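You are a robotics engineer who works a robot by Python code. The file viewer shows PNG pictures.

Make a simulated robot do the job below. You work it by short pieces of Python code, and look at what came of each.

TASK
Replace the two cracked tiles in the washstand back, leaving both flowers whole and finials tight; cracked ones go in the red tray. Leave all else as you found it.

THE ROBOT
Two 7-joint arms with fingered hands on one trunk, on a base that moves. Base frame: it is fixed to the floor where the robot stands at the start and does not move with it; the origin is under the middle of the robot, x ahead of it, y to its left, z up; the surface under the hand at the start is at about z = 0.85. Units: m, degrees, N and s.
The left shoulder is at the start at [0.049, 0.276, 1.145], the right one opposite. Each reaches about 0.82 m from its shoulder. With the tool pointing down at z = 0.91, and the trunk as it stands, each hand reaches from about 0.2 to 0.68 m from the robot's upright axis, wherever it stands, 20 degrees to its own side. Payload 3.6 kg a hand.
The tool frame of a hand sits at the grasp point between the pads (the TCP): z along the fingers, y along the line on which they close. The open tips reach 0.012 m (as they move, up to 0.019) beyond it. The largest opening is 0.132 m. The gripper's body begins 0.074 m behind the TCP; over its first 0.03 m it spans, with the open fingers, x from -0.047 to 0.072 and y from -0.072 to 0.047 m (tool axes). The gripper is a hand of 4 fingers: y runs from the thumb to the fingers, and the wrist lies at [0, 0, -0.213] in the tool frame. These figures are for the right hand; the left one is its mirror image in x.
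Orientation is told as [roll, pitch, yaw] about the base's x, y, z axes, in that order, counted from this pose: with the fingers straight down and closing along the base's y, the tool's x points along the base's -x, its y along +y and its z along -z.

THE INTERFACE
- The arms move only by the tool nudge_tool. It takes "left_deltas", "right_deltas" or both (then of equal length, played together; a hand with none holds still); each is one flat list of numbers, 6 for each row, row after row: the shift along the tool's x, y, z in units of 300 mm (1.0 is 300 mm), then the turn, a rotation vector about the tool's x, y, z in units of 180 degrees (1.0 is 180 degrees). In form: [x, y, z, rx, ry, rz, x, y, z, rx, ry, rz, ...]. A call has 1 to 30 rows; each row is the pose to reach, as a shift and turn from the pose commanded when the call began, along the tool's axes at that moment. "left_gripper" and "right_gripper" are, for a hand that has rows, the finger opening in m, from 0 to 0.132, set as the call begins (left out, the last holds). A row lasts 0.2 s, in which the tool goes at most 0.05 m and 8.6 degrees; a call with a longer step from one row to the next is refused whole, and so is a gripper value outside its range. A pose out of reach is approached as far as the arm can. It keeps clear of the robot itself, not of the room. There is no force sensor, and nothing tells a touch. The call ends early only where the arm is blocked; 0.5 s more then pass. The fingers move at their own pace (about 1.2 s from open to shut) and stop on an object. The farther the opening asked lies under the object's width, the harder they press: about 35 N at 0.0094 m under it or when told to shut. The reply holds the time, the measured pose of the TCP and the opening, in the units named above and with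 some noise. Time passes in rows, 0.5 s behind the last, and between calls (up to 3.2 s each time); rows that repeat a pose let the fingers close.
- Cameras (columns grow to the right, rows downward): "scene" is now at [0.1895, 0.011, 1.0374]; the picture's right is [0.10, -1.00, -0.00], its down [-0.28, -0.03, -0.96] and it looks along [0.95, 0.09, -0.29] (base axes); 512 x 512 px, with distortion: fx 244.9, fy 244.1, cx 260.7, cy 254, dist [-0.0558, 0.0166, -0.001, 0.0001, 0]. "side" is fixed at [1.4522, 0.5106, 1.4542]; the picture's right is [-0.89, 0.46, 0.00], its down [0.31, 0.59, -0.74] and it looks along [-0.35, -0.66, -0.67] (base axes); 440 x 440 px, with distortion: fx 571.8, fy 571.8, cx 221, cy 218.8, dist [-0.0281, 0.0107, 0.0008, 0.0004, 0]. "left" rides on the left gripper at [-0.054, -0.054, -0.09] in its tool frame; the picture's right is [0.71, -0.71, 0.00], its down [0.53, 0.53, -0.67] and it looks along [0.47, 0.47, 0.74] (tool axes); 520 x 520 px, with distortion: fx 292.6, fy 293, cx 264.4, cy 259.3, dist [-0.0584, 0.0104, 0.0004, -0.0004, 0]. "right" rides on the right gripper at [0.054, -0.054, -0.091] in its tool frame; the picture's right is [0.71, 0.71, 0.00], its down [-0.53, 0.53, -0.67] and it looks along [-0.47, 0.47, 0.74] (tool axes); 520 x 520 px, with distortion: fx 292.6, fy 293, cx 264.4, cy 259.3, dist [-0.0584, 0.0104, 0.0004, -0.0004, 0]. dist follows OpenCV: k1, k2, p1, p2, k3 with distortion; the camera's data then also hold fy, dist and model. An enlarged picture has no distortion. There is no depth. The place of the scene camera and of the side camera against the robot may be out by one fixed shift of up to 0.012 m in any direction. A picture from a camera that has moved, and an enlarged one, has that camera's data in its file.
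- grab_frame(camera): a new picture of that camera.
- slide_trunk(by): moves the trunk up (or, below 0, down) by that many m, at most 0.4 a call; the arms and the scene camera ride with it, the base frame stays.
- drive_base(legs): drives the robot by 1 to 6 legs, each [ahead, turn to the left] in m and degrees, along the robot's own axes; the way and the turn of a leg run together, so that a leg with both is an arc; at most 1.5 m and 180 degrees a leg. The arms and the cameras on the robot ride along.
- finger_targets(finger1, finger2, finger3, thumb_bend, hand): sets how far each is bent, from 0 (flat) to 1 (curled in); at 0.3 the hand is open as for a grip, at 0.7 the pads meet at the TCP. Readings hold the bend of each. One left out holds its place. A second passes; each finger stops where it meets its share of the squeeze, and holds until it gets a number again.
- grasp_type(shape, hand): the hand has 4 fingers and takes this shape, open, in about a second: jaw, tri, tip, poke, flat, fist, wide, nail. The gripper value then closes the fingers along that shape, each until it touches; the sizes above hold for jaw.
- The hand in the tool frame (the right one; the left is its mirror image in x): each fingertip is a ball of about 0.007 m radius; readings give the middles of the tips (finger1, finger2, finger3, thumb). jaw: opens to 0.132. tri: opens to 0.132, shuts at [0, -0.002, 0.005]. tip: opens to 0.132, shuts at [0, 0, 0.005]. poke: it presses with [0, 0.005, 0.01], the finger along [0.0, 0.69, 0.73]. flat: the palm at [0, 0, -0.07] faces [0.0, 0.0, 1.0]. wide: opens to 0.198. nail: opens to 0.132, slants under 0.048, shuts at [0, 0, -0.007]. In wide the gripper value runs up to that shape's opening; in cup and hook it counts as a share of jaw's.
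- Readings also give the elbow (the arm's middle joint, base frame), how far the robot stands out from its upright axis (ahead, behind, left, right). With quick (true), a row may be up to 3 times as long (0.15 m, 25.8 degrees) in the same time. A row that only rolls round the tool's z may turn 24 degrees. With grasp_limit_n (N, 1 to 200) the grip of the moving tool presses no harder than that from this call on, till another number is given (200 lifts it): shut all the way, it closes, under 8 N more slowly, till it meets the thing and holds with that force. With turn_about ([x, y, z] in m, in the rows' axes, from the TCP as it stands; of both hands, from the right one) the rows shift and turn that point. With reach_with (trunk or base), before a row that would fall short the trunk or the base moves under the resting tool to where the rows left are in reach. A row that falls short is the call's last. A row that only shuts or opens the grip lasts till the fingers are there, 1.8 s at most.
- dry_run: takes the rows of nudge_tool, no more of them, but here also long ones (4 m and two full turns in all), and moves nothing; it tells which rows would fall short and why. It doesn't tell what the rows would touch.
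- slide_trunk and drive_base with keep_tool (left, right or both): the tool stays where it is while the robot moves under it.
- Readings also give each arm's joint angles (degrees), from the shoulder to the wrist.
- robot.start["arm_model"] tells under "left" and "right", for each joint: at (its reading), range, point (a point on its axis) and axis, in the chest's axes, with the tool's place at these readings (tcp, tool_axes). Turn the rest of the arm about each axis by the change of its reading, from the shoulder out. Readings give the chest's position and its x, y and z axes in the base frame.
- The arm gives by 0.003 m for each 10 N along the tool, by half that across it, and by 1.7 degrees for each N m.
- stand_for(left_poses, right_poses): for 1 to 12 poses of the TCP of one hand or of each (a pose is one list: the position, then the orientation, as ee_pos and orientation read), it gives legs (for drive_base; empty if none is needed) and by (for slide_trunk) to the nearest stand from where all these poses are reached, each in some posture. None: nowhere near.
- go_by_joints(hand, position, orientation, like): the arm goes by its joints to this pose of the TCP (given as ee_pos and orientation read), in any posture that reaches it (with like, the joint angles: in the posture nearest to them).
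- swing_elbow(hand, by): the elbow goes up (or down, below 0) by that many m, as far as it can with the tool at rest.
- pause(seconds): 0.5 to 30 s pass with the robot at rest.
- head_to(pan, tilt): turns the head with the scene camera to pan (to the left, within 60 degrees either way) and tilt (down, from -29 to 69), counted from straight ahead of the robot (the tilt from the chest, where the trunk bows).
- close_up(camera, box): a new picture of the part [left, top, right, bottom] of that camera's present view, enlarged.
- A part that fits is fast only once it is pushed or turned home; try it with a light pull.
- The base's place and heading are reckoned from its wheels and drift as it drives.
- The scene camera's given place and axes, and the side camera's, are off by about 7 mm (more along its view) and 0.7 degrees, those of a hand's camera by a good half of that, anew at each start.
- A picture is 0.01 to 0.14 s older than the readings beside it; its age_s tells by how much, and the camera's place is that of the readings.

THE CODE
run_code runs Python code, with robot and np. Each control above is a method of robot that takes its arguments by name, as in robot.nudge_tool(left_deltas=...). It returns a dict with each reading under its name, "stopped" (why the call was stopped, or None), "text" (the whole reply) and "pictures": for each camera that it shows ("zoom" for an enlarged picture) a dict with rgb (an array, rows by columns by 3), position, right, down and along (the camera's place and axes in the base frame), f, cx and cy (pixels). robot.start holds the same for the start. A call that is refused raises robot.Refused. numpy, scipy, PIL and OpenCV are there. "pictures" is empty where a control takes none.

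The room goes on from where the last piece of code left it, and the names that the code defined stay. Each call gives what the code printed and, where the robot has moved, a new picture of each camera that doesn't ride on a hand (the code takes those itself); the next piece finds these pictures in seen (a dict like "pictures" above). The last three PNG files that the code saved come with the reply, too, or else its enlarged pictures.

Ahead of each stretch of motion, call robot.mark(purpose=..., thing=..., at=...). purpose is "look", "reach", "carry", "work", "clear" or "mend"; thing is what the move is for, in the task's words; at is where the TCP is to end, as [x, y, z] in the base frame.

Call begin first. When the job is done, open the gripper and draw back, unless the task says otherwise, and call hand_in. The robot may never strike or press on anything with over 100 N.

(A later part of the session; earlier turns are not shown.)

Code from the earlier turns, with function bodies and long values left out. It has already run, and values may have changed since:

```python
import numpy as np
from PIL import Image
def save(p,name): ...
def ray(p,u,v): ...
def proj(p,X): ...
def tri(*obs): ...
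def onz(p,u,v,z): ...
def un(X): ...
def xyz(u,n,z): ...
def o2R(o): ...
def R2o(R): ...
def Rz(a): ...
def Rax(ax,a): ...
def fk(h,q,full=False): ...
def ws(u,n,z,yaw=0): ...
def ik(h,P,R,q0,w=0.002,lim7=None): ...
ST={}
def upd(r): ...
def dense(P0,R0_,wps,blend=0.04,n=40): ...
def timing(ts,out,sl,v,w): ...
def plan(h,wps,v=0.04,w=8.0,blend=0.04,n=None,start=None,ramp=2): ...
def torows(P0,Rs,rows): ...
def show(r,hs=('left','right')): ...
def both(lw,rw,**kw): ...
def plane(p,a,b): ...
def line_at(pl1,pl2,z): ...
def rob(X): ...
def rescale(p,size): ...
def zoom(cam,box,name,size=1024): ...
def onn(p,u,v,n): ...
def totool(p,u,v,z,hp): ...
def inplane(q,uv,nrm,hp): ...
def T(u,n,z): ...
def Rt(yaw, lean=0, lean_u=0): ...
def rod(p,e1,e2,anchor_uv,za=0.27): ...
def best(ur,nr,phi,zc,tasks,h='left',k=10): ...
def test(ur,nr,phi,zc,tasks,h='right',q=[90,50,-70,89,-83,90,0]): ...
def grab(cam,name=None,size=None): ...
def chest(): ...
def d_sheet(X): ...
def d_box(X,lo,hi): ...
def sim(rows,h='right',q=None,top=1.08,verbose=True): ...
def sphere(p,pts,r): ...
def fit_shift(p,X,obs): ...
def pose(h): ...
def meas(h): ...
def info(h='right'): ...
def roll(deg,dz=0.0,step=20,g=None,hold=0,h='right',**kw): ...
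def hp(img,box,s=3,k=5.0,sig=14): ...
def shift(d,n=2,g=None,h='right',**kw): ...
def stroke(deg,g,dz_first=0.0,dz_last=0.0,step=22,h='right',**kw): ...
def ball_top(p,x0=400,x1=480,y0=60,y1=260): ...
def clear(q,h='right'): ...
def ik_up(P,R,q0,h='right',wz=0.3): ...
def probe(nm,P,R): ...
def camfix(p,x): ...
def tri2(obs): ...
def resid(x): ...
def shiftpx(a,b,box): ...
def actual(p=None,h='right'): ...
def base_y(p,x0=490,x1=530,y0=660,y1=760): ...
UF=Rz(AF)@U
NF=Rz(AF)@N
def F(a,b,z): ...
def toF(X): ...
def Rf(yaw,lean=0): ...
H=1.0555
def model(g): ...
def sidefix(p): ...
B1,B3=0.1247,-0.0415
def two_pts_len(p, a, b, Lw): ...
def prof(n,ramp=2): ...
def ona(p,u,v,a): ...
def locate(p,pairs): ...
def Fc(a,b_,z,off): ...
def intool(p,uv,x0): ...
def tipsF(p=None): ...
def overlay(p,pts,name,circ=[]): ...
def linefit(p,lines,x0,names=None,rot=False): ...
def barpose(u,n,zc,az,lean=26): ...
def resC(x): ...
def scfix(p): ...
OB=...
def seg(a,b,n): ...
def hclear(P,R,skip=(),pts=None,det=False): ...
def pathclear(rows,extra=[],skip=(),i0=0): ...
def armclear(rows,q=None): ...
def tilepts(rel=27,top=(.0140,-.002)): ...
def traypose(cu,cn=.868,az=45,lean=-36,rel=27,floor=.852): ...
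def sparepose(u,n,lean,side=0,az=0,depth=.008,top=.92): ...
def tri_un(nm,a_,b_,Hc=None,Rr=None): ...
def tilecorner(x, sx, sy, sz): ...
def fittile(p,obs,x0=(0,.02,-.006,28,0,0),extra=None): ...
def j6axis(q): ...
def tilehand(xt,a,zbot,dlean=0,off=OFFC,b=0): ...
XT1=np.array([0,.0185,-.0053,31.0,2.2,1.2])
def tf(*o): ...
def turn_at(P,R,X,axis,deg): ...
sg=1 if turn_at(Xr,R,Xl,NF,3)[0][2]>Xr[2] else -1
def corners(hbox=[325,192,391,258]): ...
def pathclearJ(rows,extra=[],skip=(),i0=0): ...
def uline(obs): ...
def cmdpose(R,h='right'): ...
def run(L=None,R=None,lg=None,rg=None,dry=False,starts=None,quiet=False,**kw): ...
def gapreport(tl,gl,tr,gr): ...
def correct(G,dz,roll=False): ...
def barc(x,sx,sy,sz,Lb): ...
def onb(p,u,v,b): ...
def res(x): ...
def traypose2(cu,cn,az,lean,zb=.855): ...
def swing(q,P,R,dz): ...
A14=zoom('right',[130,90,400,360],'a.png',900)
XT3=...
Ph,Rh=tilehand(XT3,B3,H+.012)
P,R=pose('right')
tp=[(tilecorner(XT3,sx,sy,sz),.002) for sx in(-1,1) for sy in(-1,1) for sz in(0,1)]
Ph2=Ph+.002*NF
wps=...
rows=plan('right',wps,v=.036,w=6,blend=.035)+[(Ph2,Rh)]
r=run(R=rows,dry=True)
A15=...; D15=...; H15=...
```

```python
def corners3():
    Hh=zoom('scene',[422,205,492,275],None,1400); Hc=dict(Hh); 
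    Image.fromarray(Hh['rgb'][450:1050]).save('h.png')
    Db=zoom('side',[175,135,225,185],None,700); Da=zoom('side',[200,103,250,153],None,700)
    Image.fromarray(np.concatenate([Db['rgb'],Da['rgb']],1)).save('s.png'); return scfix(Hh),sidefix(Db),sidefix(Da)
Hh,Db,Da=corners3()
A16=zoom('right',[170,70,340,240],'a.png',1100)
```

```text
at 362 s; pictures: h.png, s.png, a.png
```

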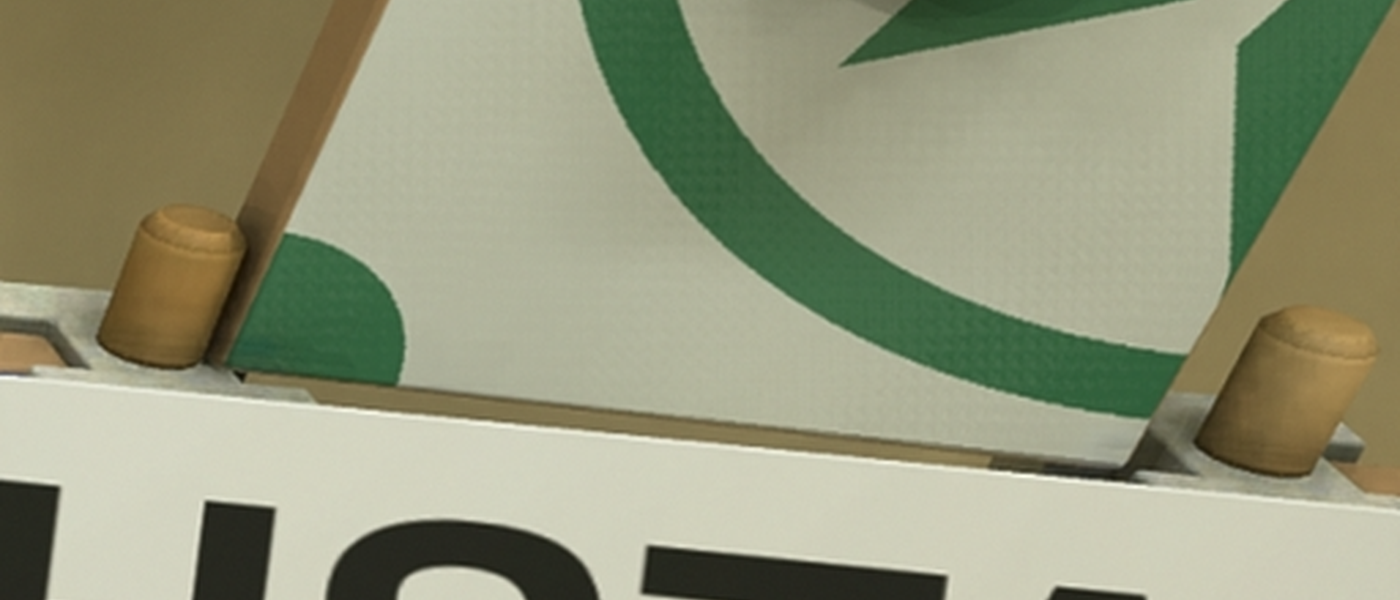

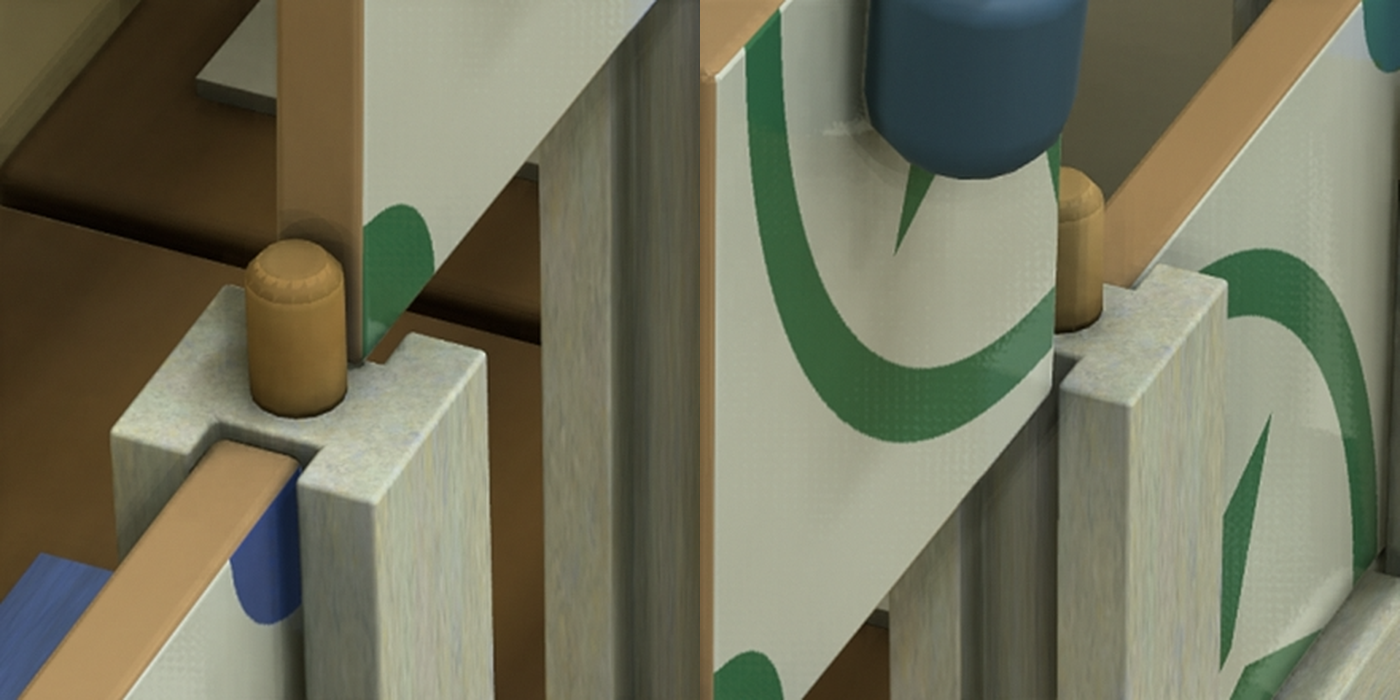

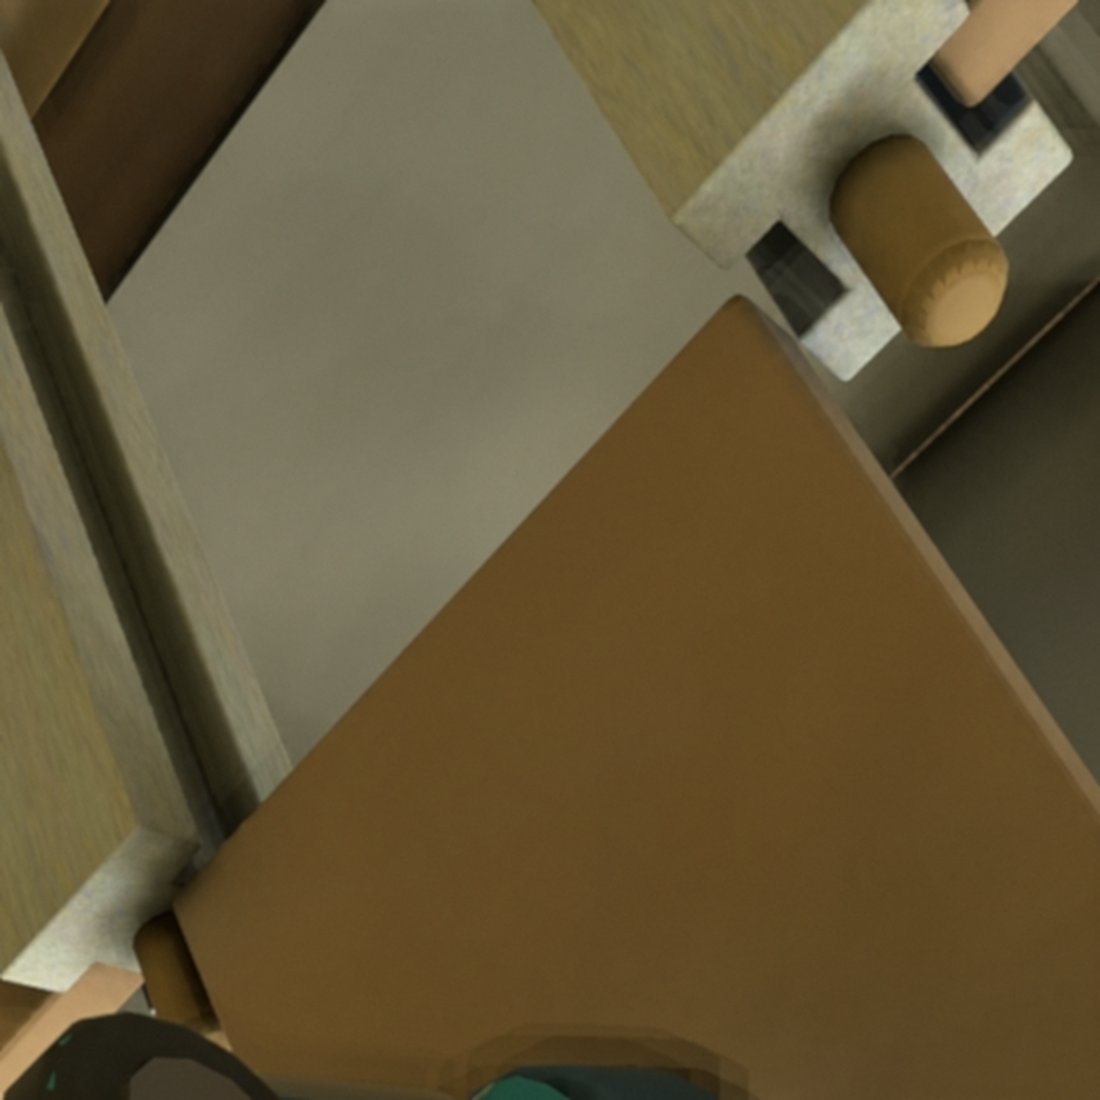

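```python
G=gapreport([(Hh,226,816),(Db,363,360)],[(Hh,250,837),(Db,385,364)],[(Hh,1122,915),(Da,350,395)],[(Hh,1200,931),(Da,378,360)])
XT3b=fittile(A15,[((1,-1,1),(514,88)),((-1,-1,1),(221,405)),((1,-1,0),(781,480)),((-1,-1,0),(371,766)),((1,1,0),(800,491)),((-1,1,0),(402,765))])
# tile attitude from scene+side
tl,_=tf((scfix(H15),462,441),(sidefix(D15),433,287)); bl,_=tf((scfix(H15),243,935),(sidefix(D15),431,908)); print('top-left',tl.round(4),'bottom-left',bl.round(4),'d',((tl-bl)*1000).round(1))
tipsF(A15)
# pegs
for nm,o in [('peg2',((Hh,188,668),(Db,294,262))),('peg3',((Hh,1322,772),(Da,365,185)))]: print(nm,tf(*o))
```

```text
left [-0.0021 -0.0042  1.0578] d [1.9 1.  1.3] right [-0.0697 -0.0051  1.057 ] d [ 6.2 -0.1  0.5]
move a -4.1 b 0.5 yaw 0.94 (left higher by 0.66 deg) play 4.3
tile in tool [ 1.2 19.2 -5.9] angles [32.16 -1.91 -0.62] res 1.5
top-left [-0.0024 -0.0062  1.1261] bottom-left [-0.0023 -0.004   1.0578] d [-0.1 -2.2 68.3]
TCP [-0.0364  0.0094  1.1102] tips [[-0.134, 0.0151, 1.1226], [-0.0362, -0.0099, 1.1107], [0.0625, 0.0157, 1.1191], [-0.0367, 0.0078, 1.1149]]
peg2 (array([ 0.0038, -0.0012,  1.0703]), 0.0002)
peg3 (array([-0.0806, -0.0017,  1.0707]), 0.0002)
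at 362 s; pictures: none, as the robot has not moved
```

```python
P,R=pose('right'); Xb=F(*G[4])
P1,R1=turn_at(P,R,Xb,[0,0,1],.9)
# stand the tile more upright about its bottom edge
for s_ in(1,-1):
    Pq,Rq=turn_at(P1,R1,Xb,UF,s_*.8)
    if Rq[2,1]>R1[2,1]: P2,R2=Pq,Rq
P2=P2-.0036*UF+.0003*NF
run(R=[(P+[0,0,.0018],R),(P2+[0,0,.0018],R2),(P2+[0,0,.0018],R2)],quiet=True); print(toF(pose('right')[0]))
Hh,Db,Da=corners3(); A16=zoom('right',[170,70,340,240],'a.png',1100); tipsF()
```

```text
[-0.0411  0.0114  1.1111]
TCP [-0.0404  0.0098  1.1101] tips [[-0.1378, 0.0173, 1.1228], [-0.0406, -0.0095, 1.1108], [0.0586, 0.0144, 1.1187], [-0.0408, 0.0083, 1.1149]]
at 363 s; pictures: scene, side, h.png, s.png, a.png
```

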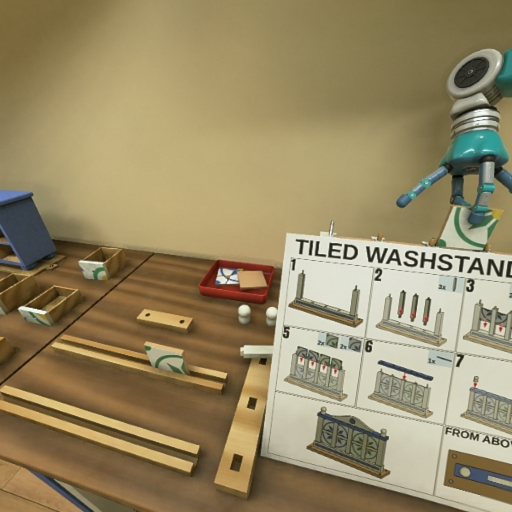

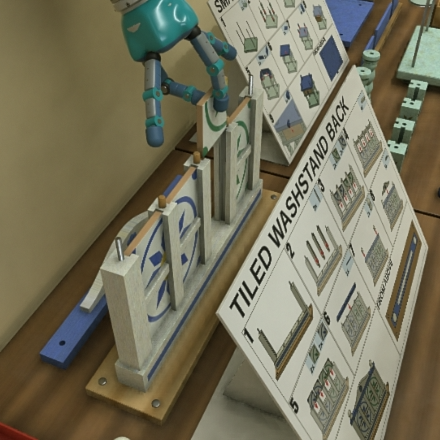

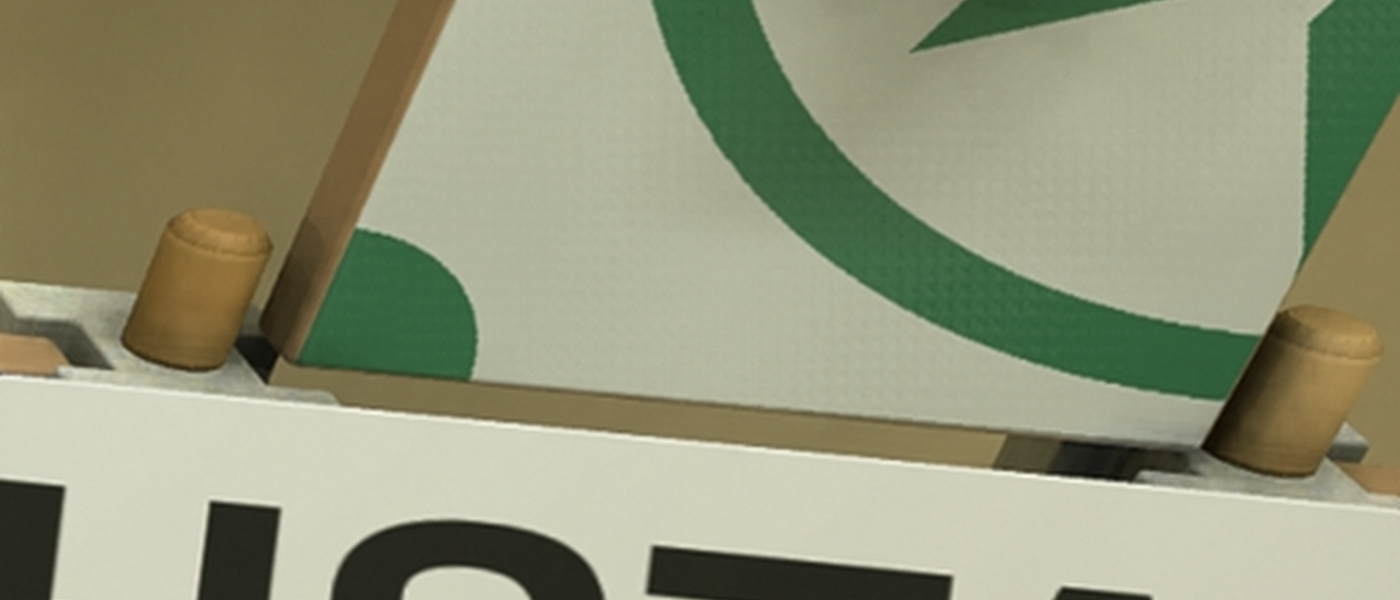

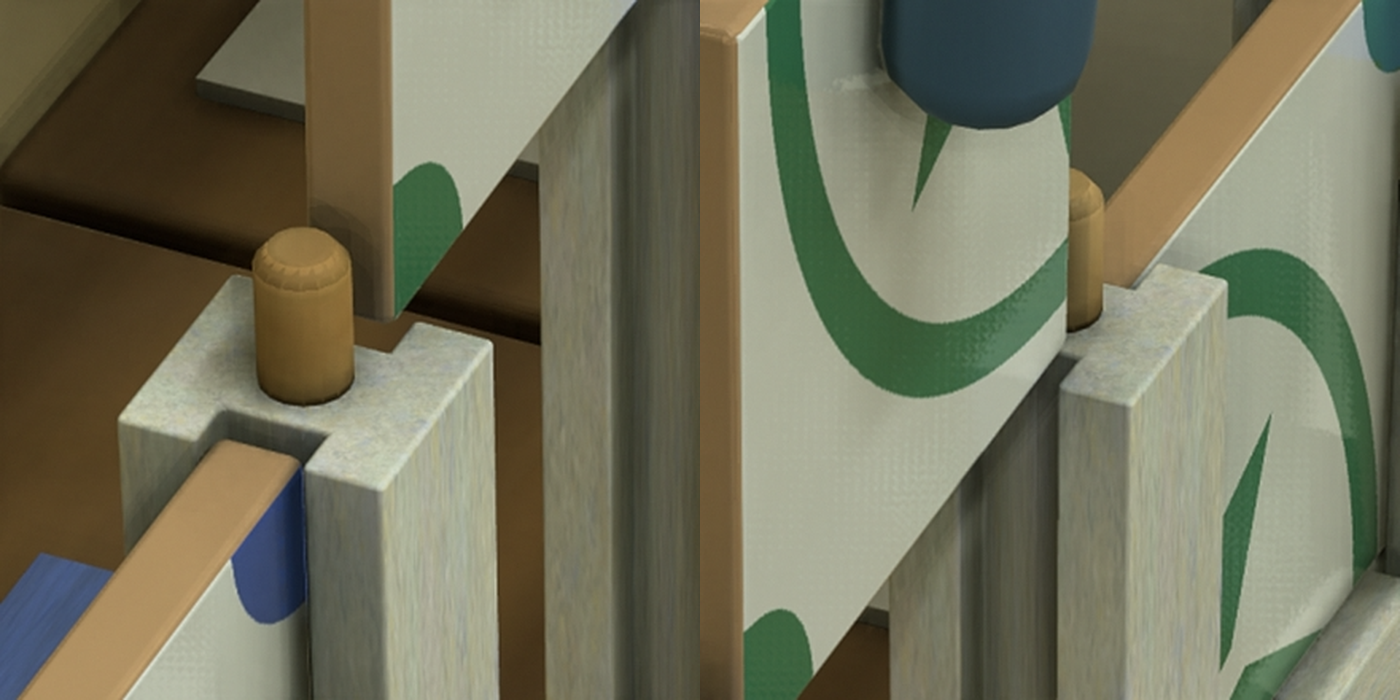

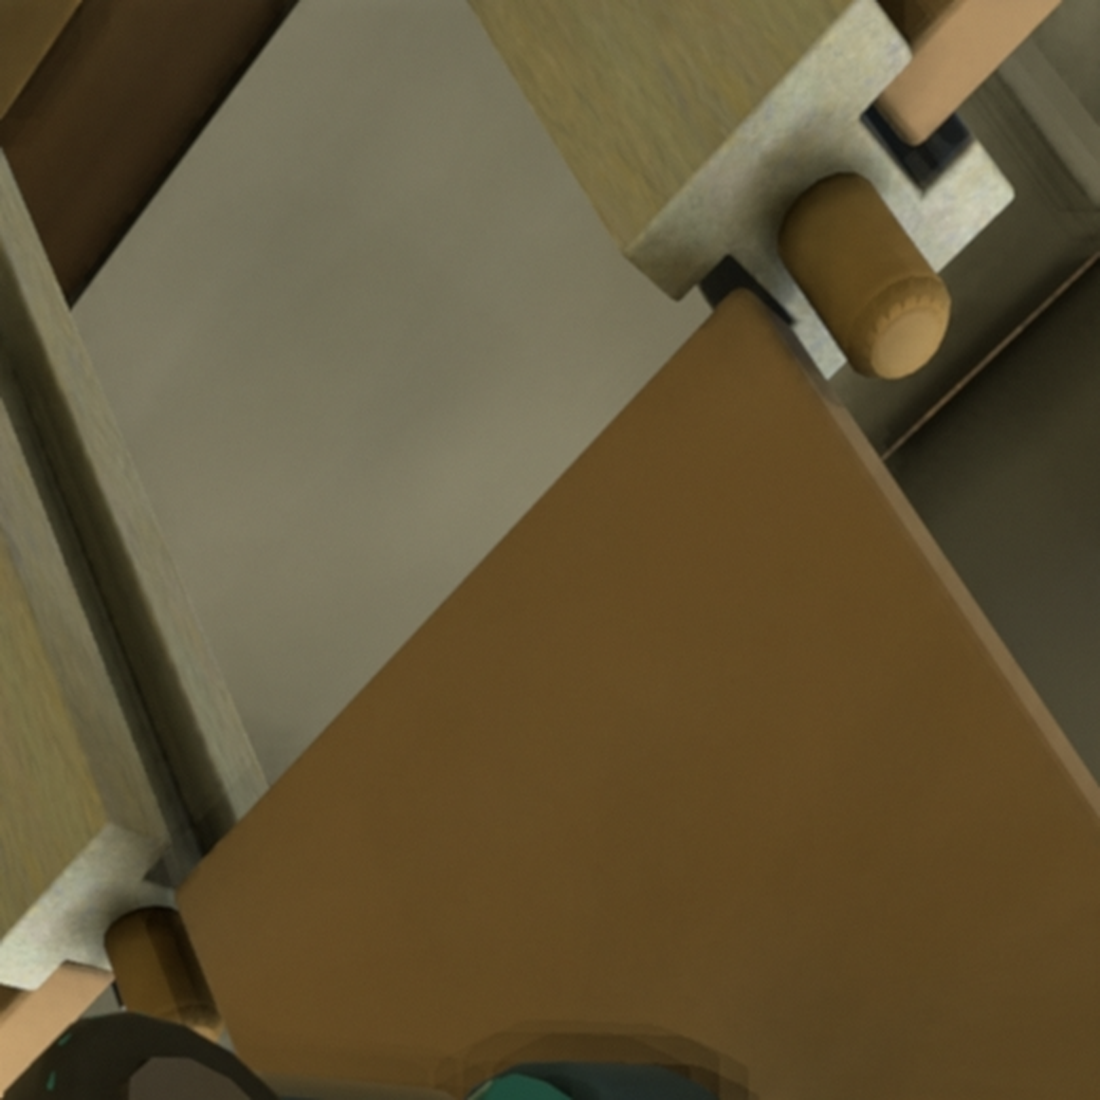

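```python
G=gapreport([(Hh,299,813),(Db,395,319)],[(Hh,273,839),(Db,392,353)],[(Hh,1199,897),(Da,365,343)],[(Hh,1203,931),(Da,378,360)])
for nm,o in [('peg2',((Hh,215,672),(Db,302,246))),('peg3',((Hh,1326,772),(Da,368,187)))]: print(nm,tf(*o))
```

```text
left [-0.0068 -0.0049  1.059 ] d [-1.2  0.2  2.6] right [-0.0746 -0.0044  1.0591] d [1.3 0.6 2.6]
move a -0.0 b 0.6 yaw -0.37 (left higher by -0.01 deg) play 2.5
peg2 (array([ 0.0017, -0.0009,  1.0701]), 0.0)
peg3 (array([-0.0803, -0.0021,  1.0708]), 0.0003)
at 363 s; pictures: none, as the robot has not moved
```

```python
P,R=pose('right'); P1=P+.0005*NF
run(R=[(P1+[0,0,-z],R) for z in (.001,.0035,.006,.008)],quiet=True); print(toF(pose('right')[0]))
Hh,Db,Da=corners3(); A17=zoom('right',[130,90,400,360],'a.png',900); tipsF()
```

```text
[-0.0411  0.0119  1.1031]
TCP [-0.0401  0.0125  1.105 ] tips [[-0.1375, 0.0197, 1.1177], [-0.0394, -0.007, 1.1066], [0.0589, 0.0174, 1.1135], [-0.0398, 0.011, 1.1111]]
at 364 s; pictures: scene, side, h.png, s.png, a.png
```

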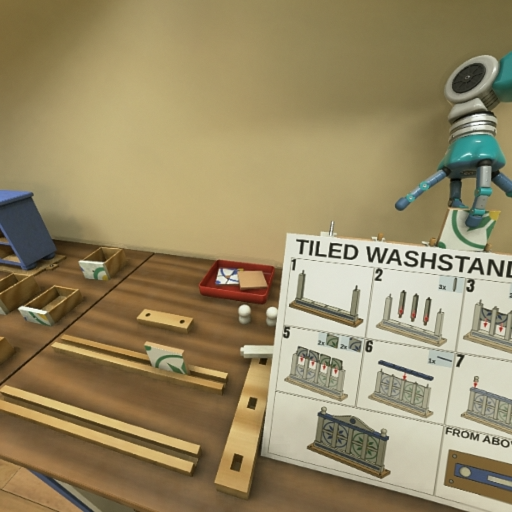

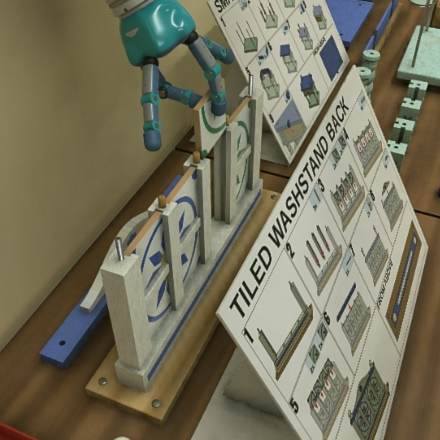

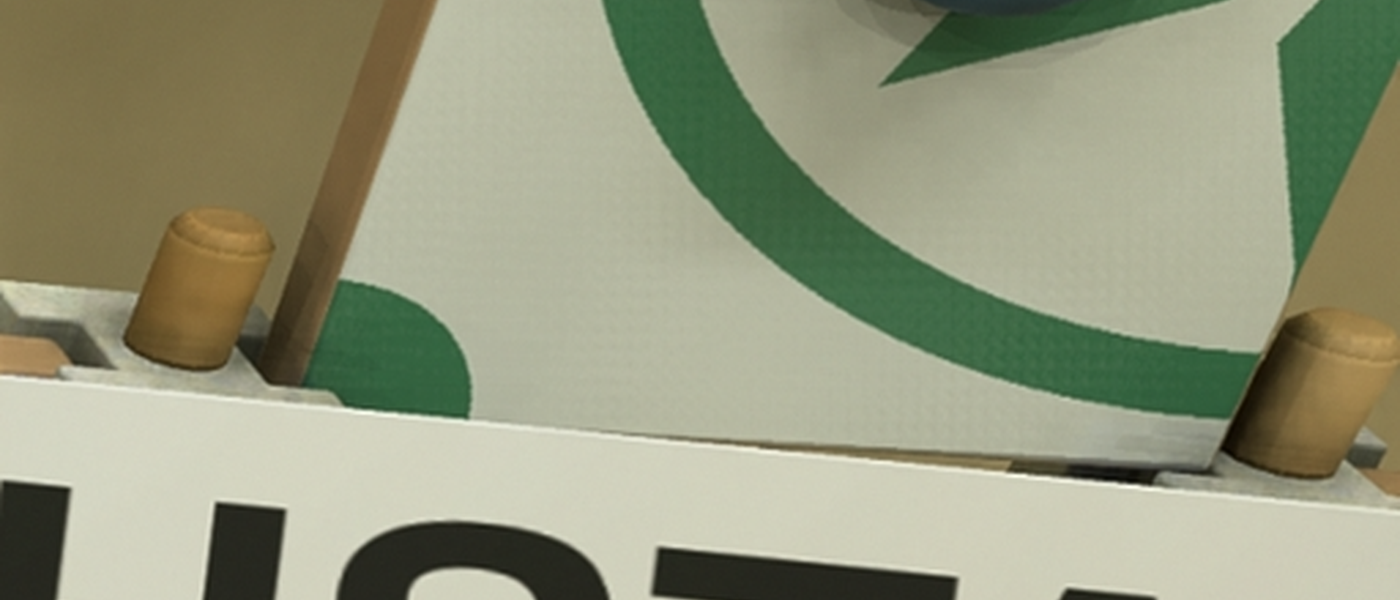

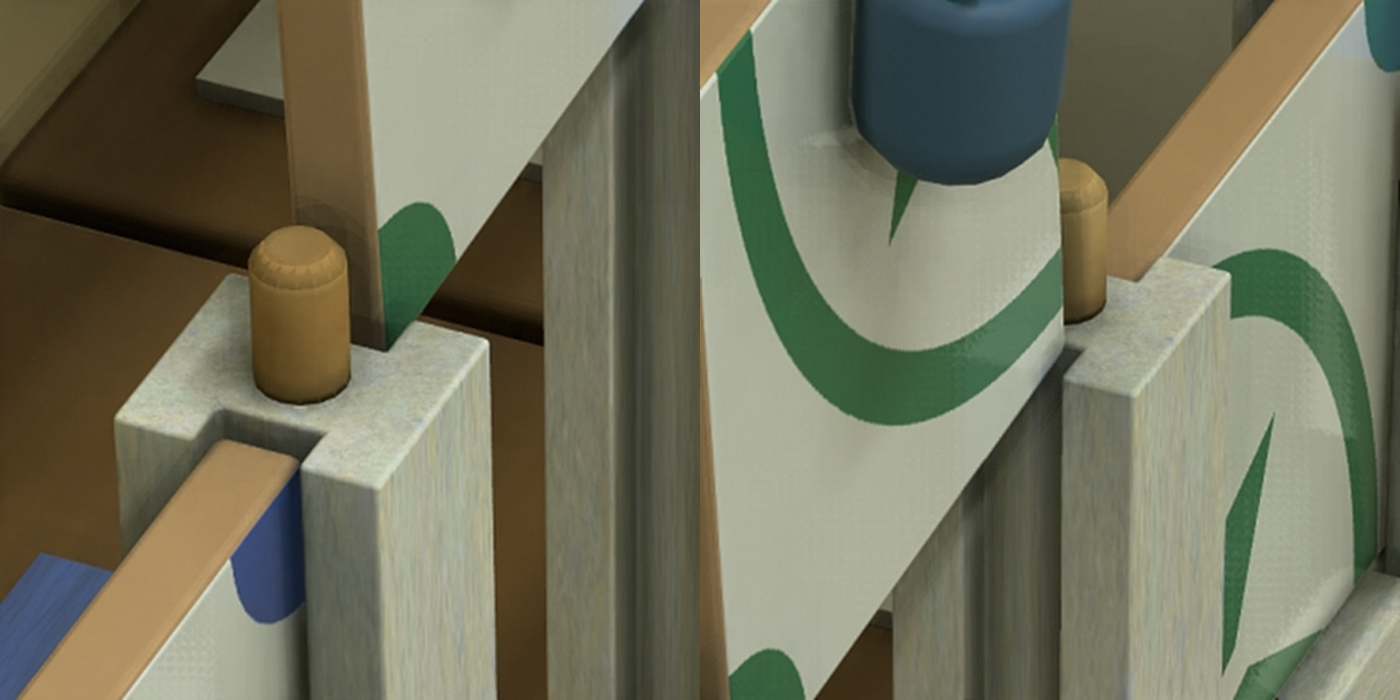

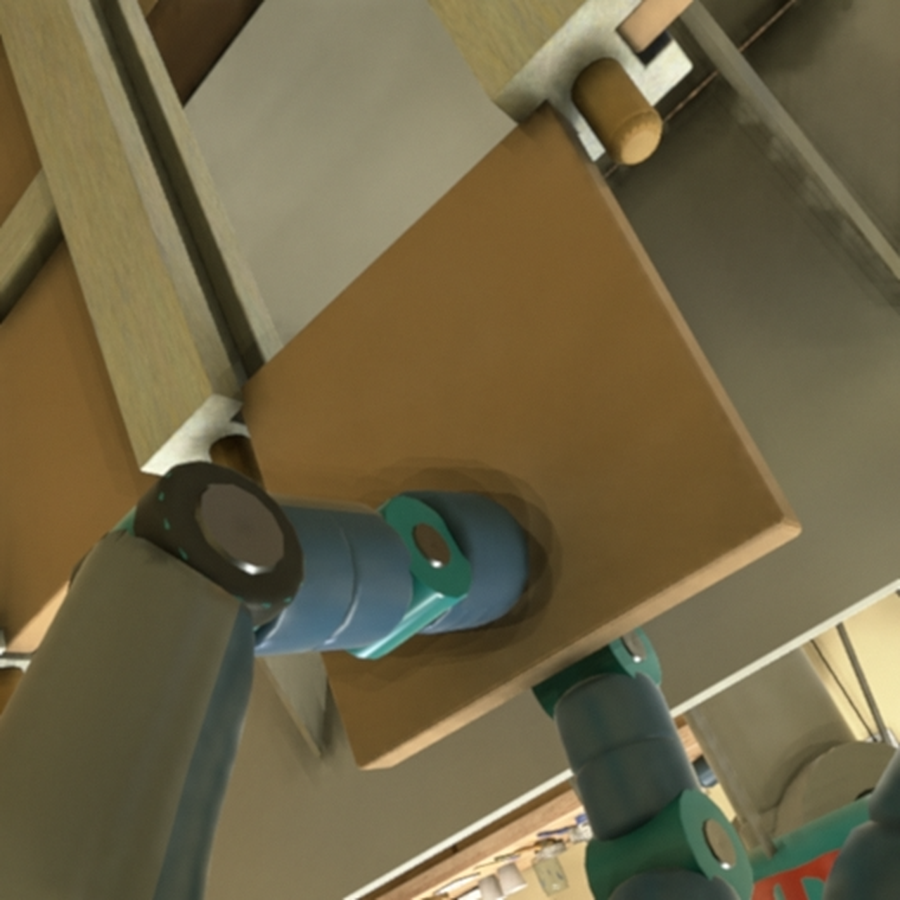

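```python
XT3c=fittile(A17,[((1,-1,1),(551,101)),((-1,-1,1),(238,388)),((1,-1,0),(785,516)),((-1,-1,0),(359,768)),((1,1,0),(802,530)),((-1,1,0),(390,768))])
a,_=tf((Hh,1213,917),(Da,362,352)); g,_=tf((Hh,1222,933),(Da,383,350)); print(a.round(4),g.round(4),((a-g)*1000).round(1))
A18=zoom('right',[265,85,345,165],'a.png',900); D18=zoom('side',[213,113,243,143],'b.png',900); H18=zoom('scene',[470,232,494,256],'c.png',900)
print('TCP',[toF(actual()[0]).round(4).tolist() for _ in range(3)])
```

```text
tile in tool [-0.7 19.9 -7.2] angles [30.26  1.08  2.09] res 3.4
[-0.0768 -0.0032  1.0568] [-0.0771 -0.0049  1.0567] [0.4 1.7 0.2]
TCP [[-0.0401, 0.0125, 1.105], [-0.0401, 0.0125, 1.105], [-0.0401, 0.0125, 1.105]]
at 364 s; pictures: a.png, b.png, c.png
```

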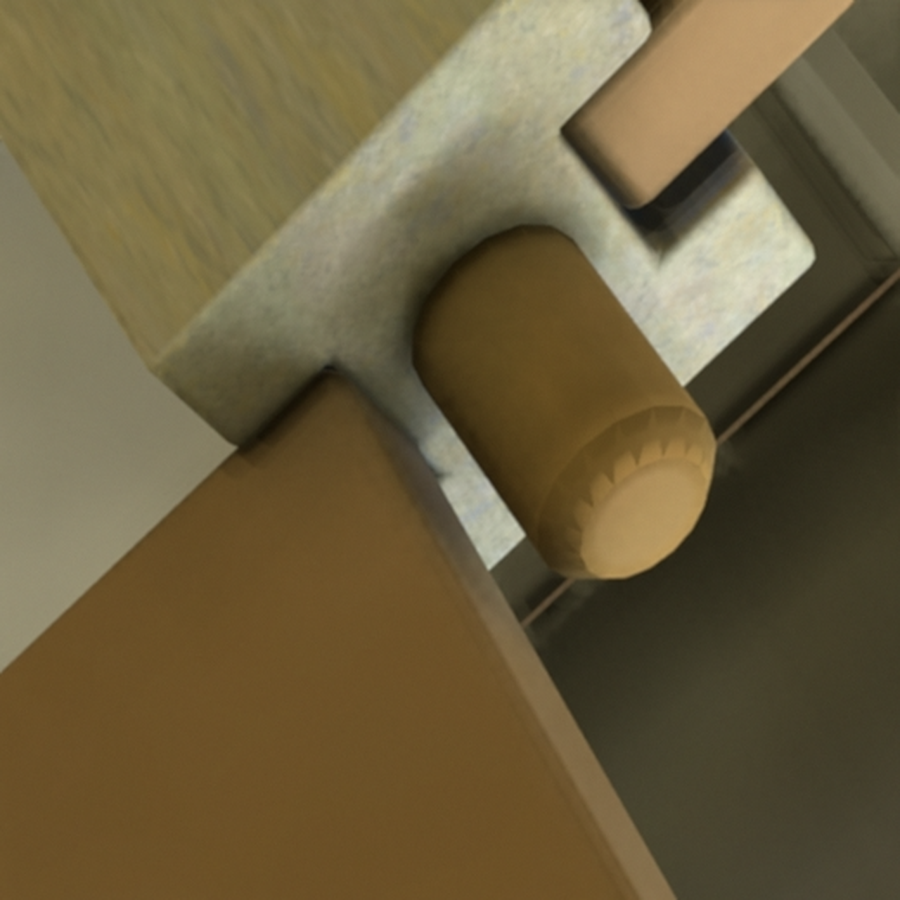

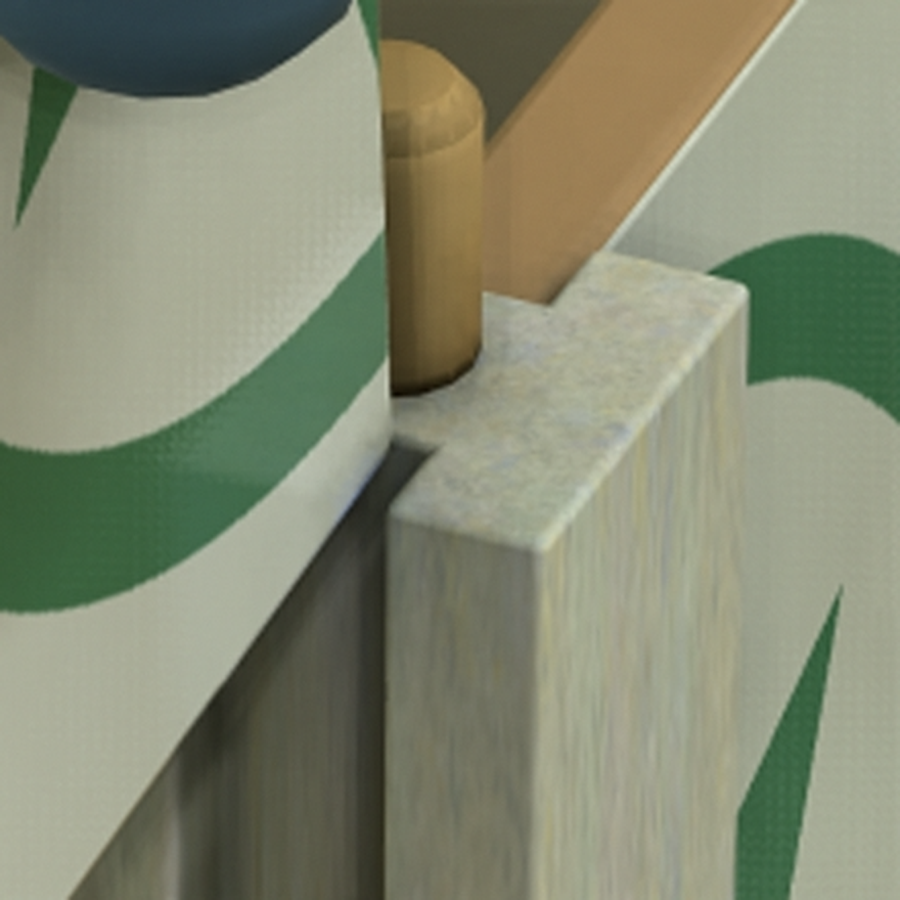

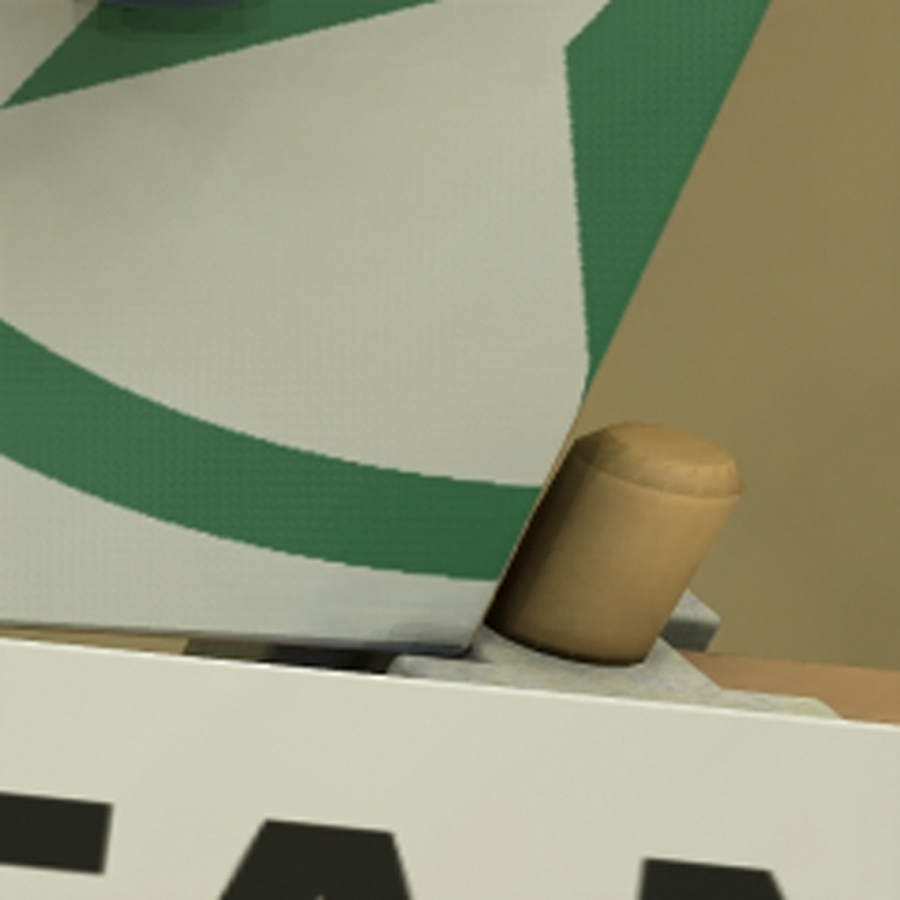

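```python
H19=zoom('scene',[415,175,505,265],'a.png',1200); D19=zoom('side',[165,75,255,165],'b.png',1080)
```

```text
at 364 s; pictures: a.png, b.png
```

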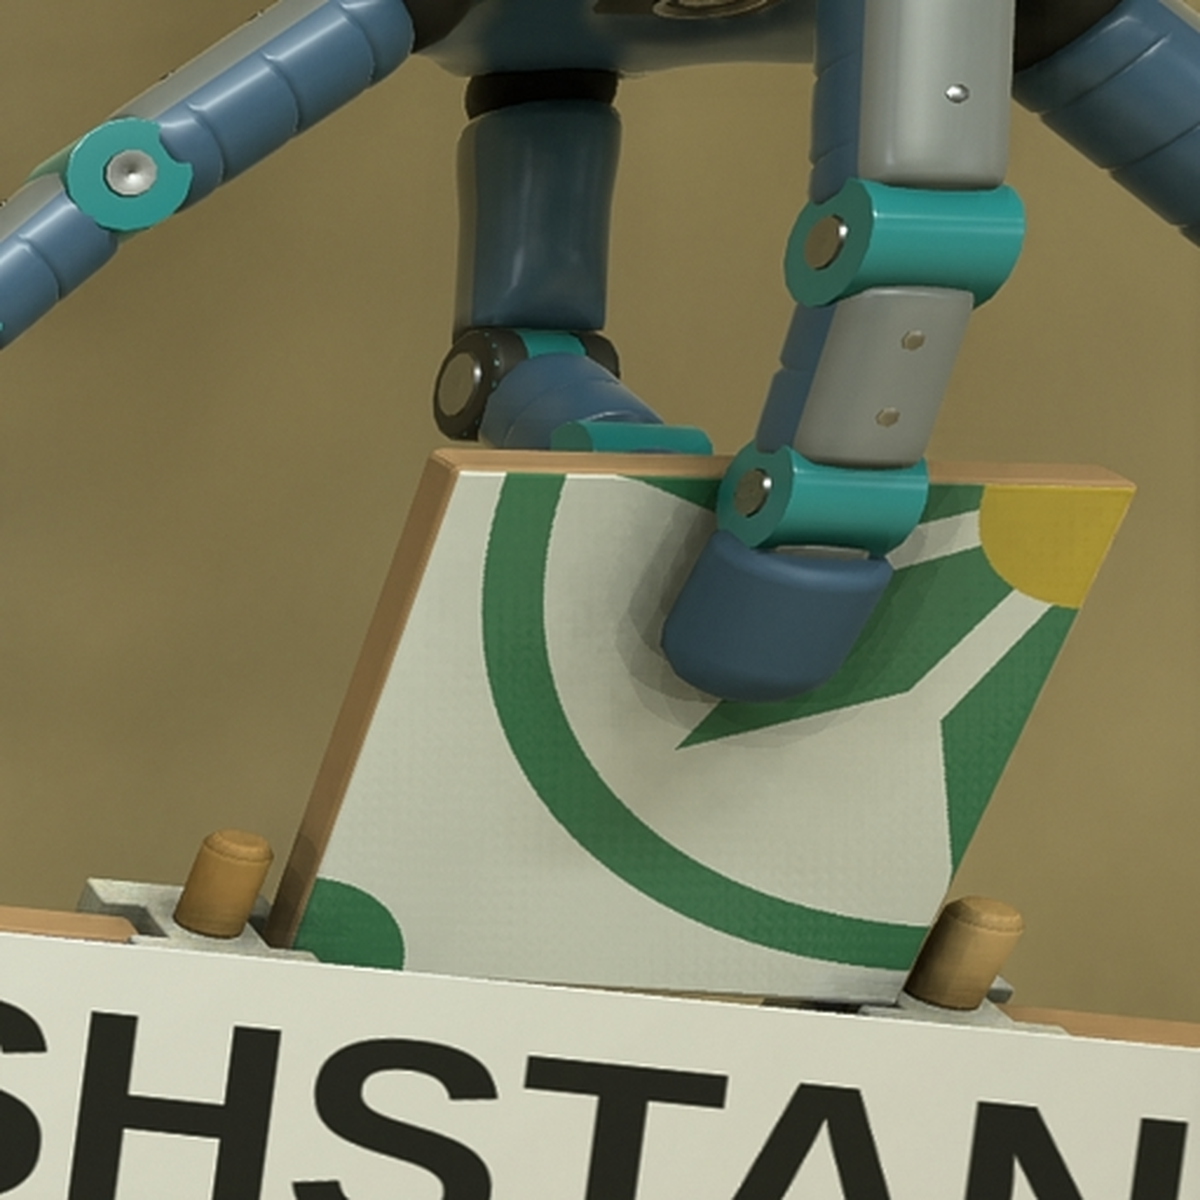

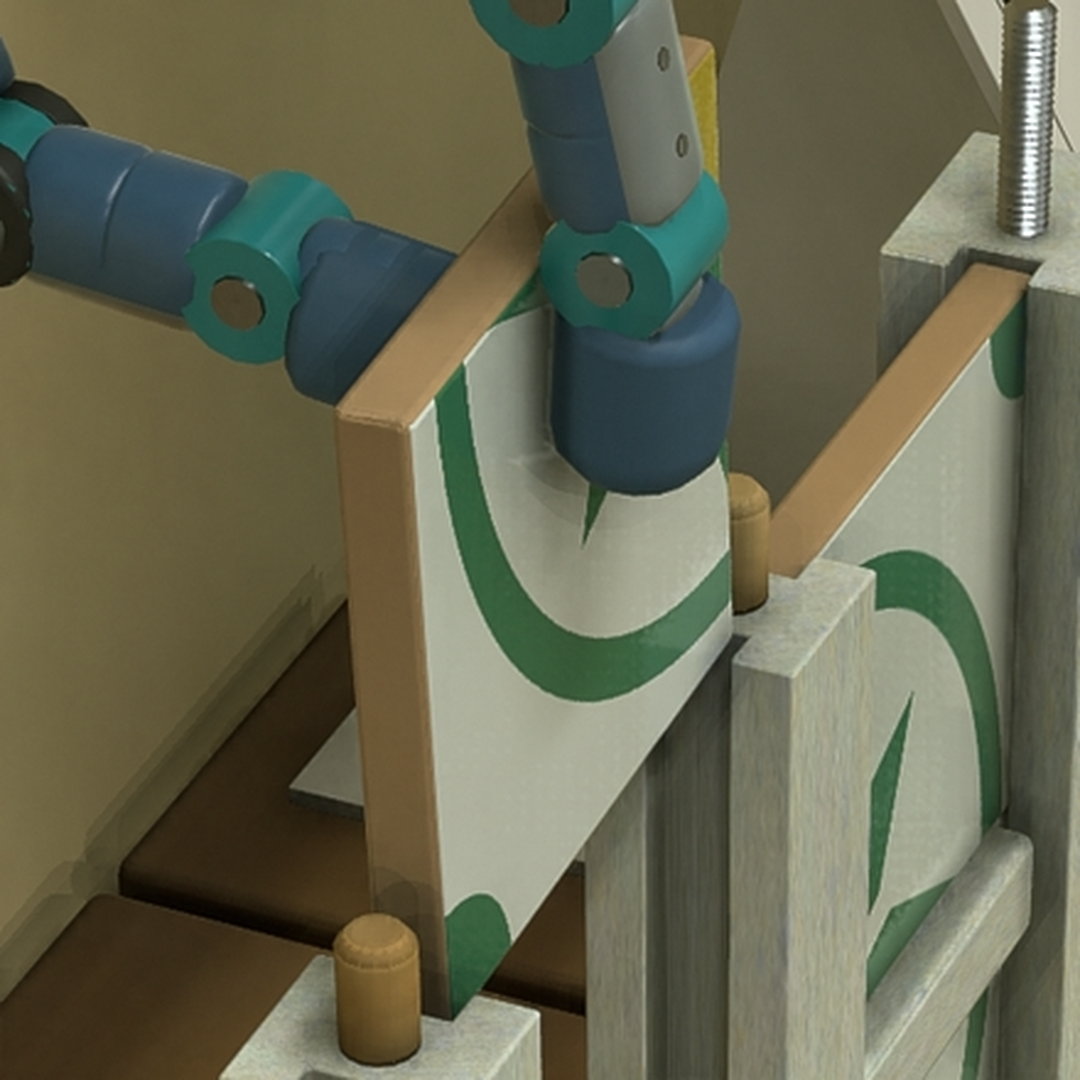

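```python
Hs,Ds=scfix(H19),sidefix(D19)
tl,e1=tf((Hs,457,471),(Ds,412,431)); tr,e2=tf((Hs,1135,488),(Ds,715,43)); br,e3=tf((Hs,897,1003),(Ds,732,632)); gl,e4=tf((Hs,316,878),(Ds,448,918))
print(tl.round(4),tr.round(4),br.round(4),gl.round(4),e1,e2,e3,e4)
print('roll (right higher)',np.degrees((tr[2]-tl[2])/.068),'side edge',np.degrees((tr[0]-br[0])/.068),'lean top back',np.degrees((tr[1]-br[1])/.068),'yaw',np.degrees((tr[1]-tl[1])/.068))
print('sg',sg)
```

```text
[-0.0043 -0.0031  1.1216] [-0.0728 -0.0029  1.1254] [-0.077  -0.0032  1.0571] [-0.0075 -0.0035  1.0668] 0.0005 0.0003 0.0003 0.0003
roll (right higher) 3.205565906989047 side edge 3.4778899158836474 lean top back 0.2174635165561381 yaw 0.12756686947444074
sg -1
at 364 s; pictures: none, as the robot has not moved
```

```python
robot.mark(purpose='mend',thing='green spare tile, caught on the groove end',at=[float(x) for x in pose('right')[0]+[0,0,.003]])
P,R=pose('right')
run(R=[(P+[0,0,.0028],R),(P+[0,0,.0032]+.0012*UF,R)],quiet=True); print(toF(pose('right')[0])); tipsF()
H19=zoom('scene',[415,175,505,265],'a.png',1200); D19=zoom('side',[165,75,255,165],'b.png',1080); A18=zoom('right',[170,70,340,240],'c.png',1100)
```

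```text
[-0.0399  0.0119  1.1063]
TCP [-0.0407  0.0123  1.1066] tips [[-0.1382, 0.0196, 1.1195], [-0.0401, -0.0071, 1.1083], [0.0583, 0.0172, 1.115], [-0.0404, 0.0095, 1.1117]]
at 365 s; pictures: scene, side, a.png, b.png, c.png
```

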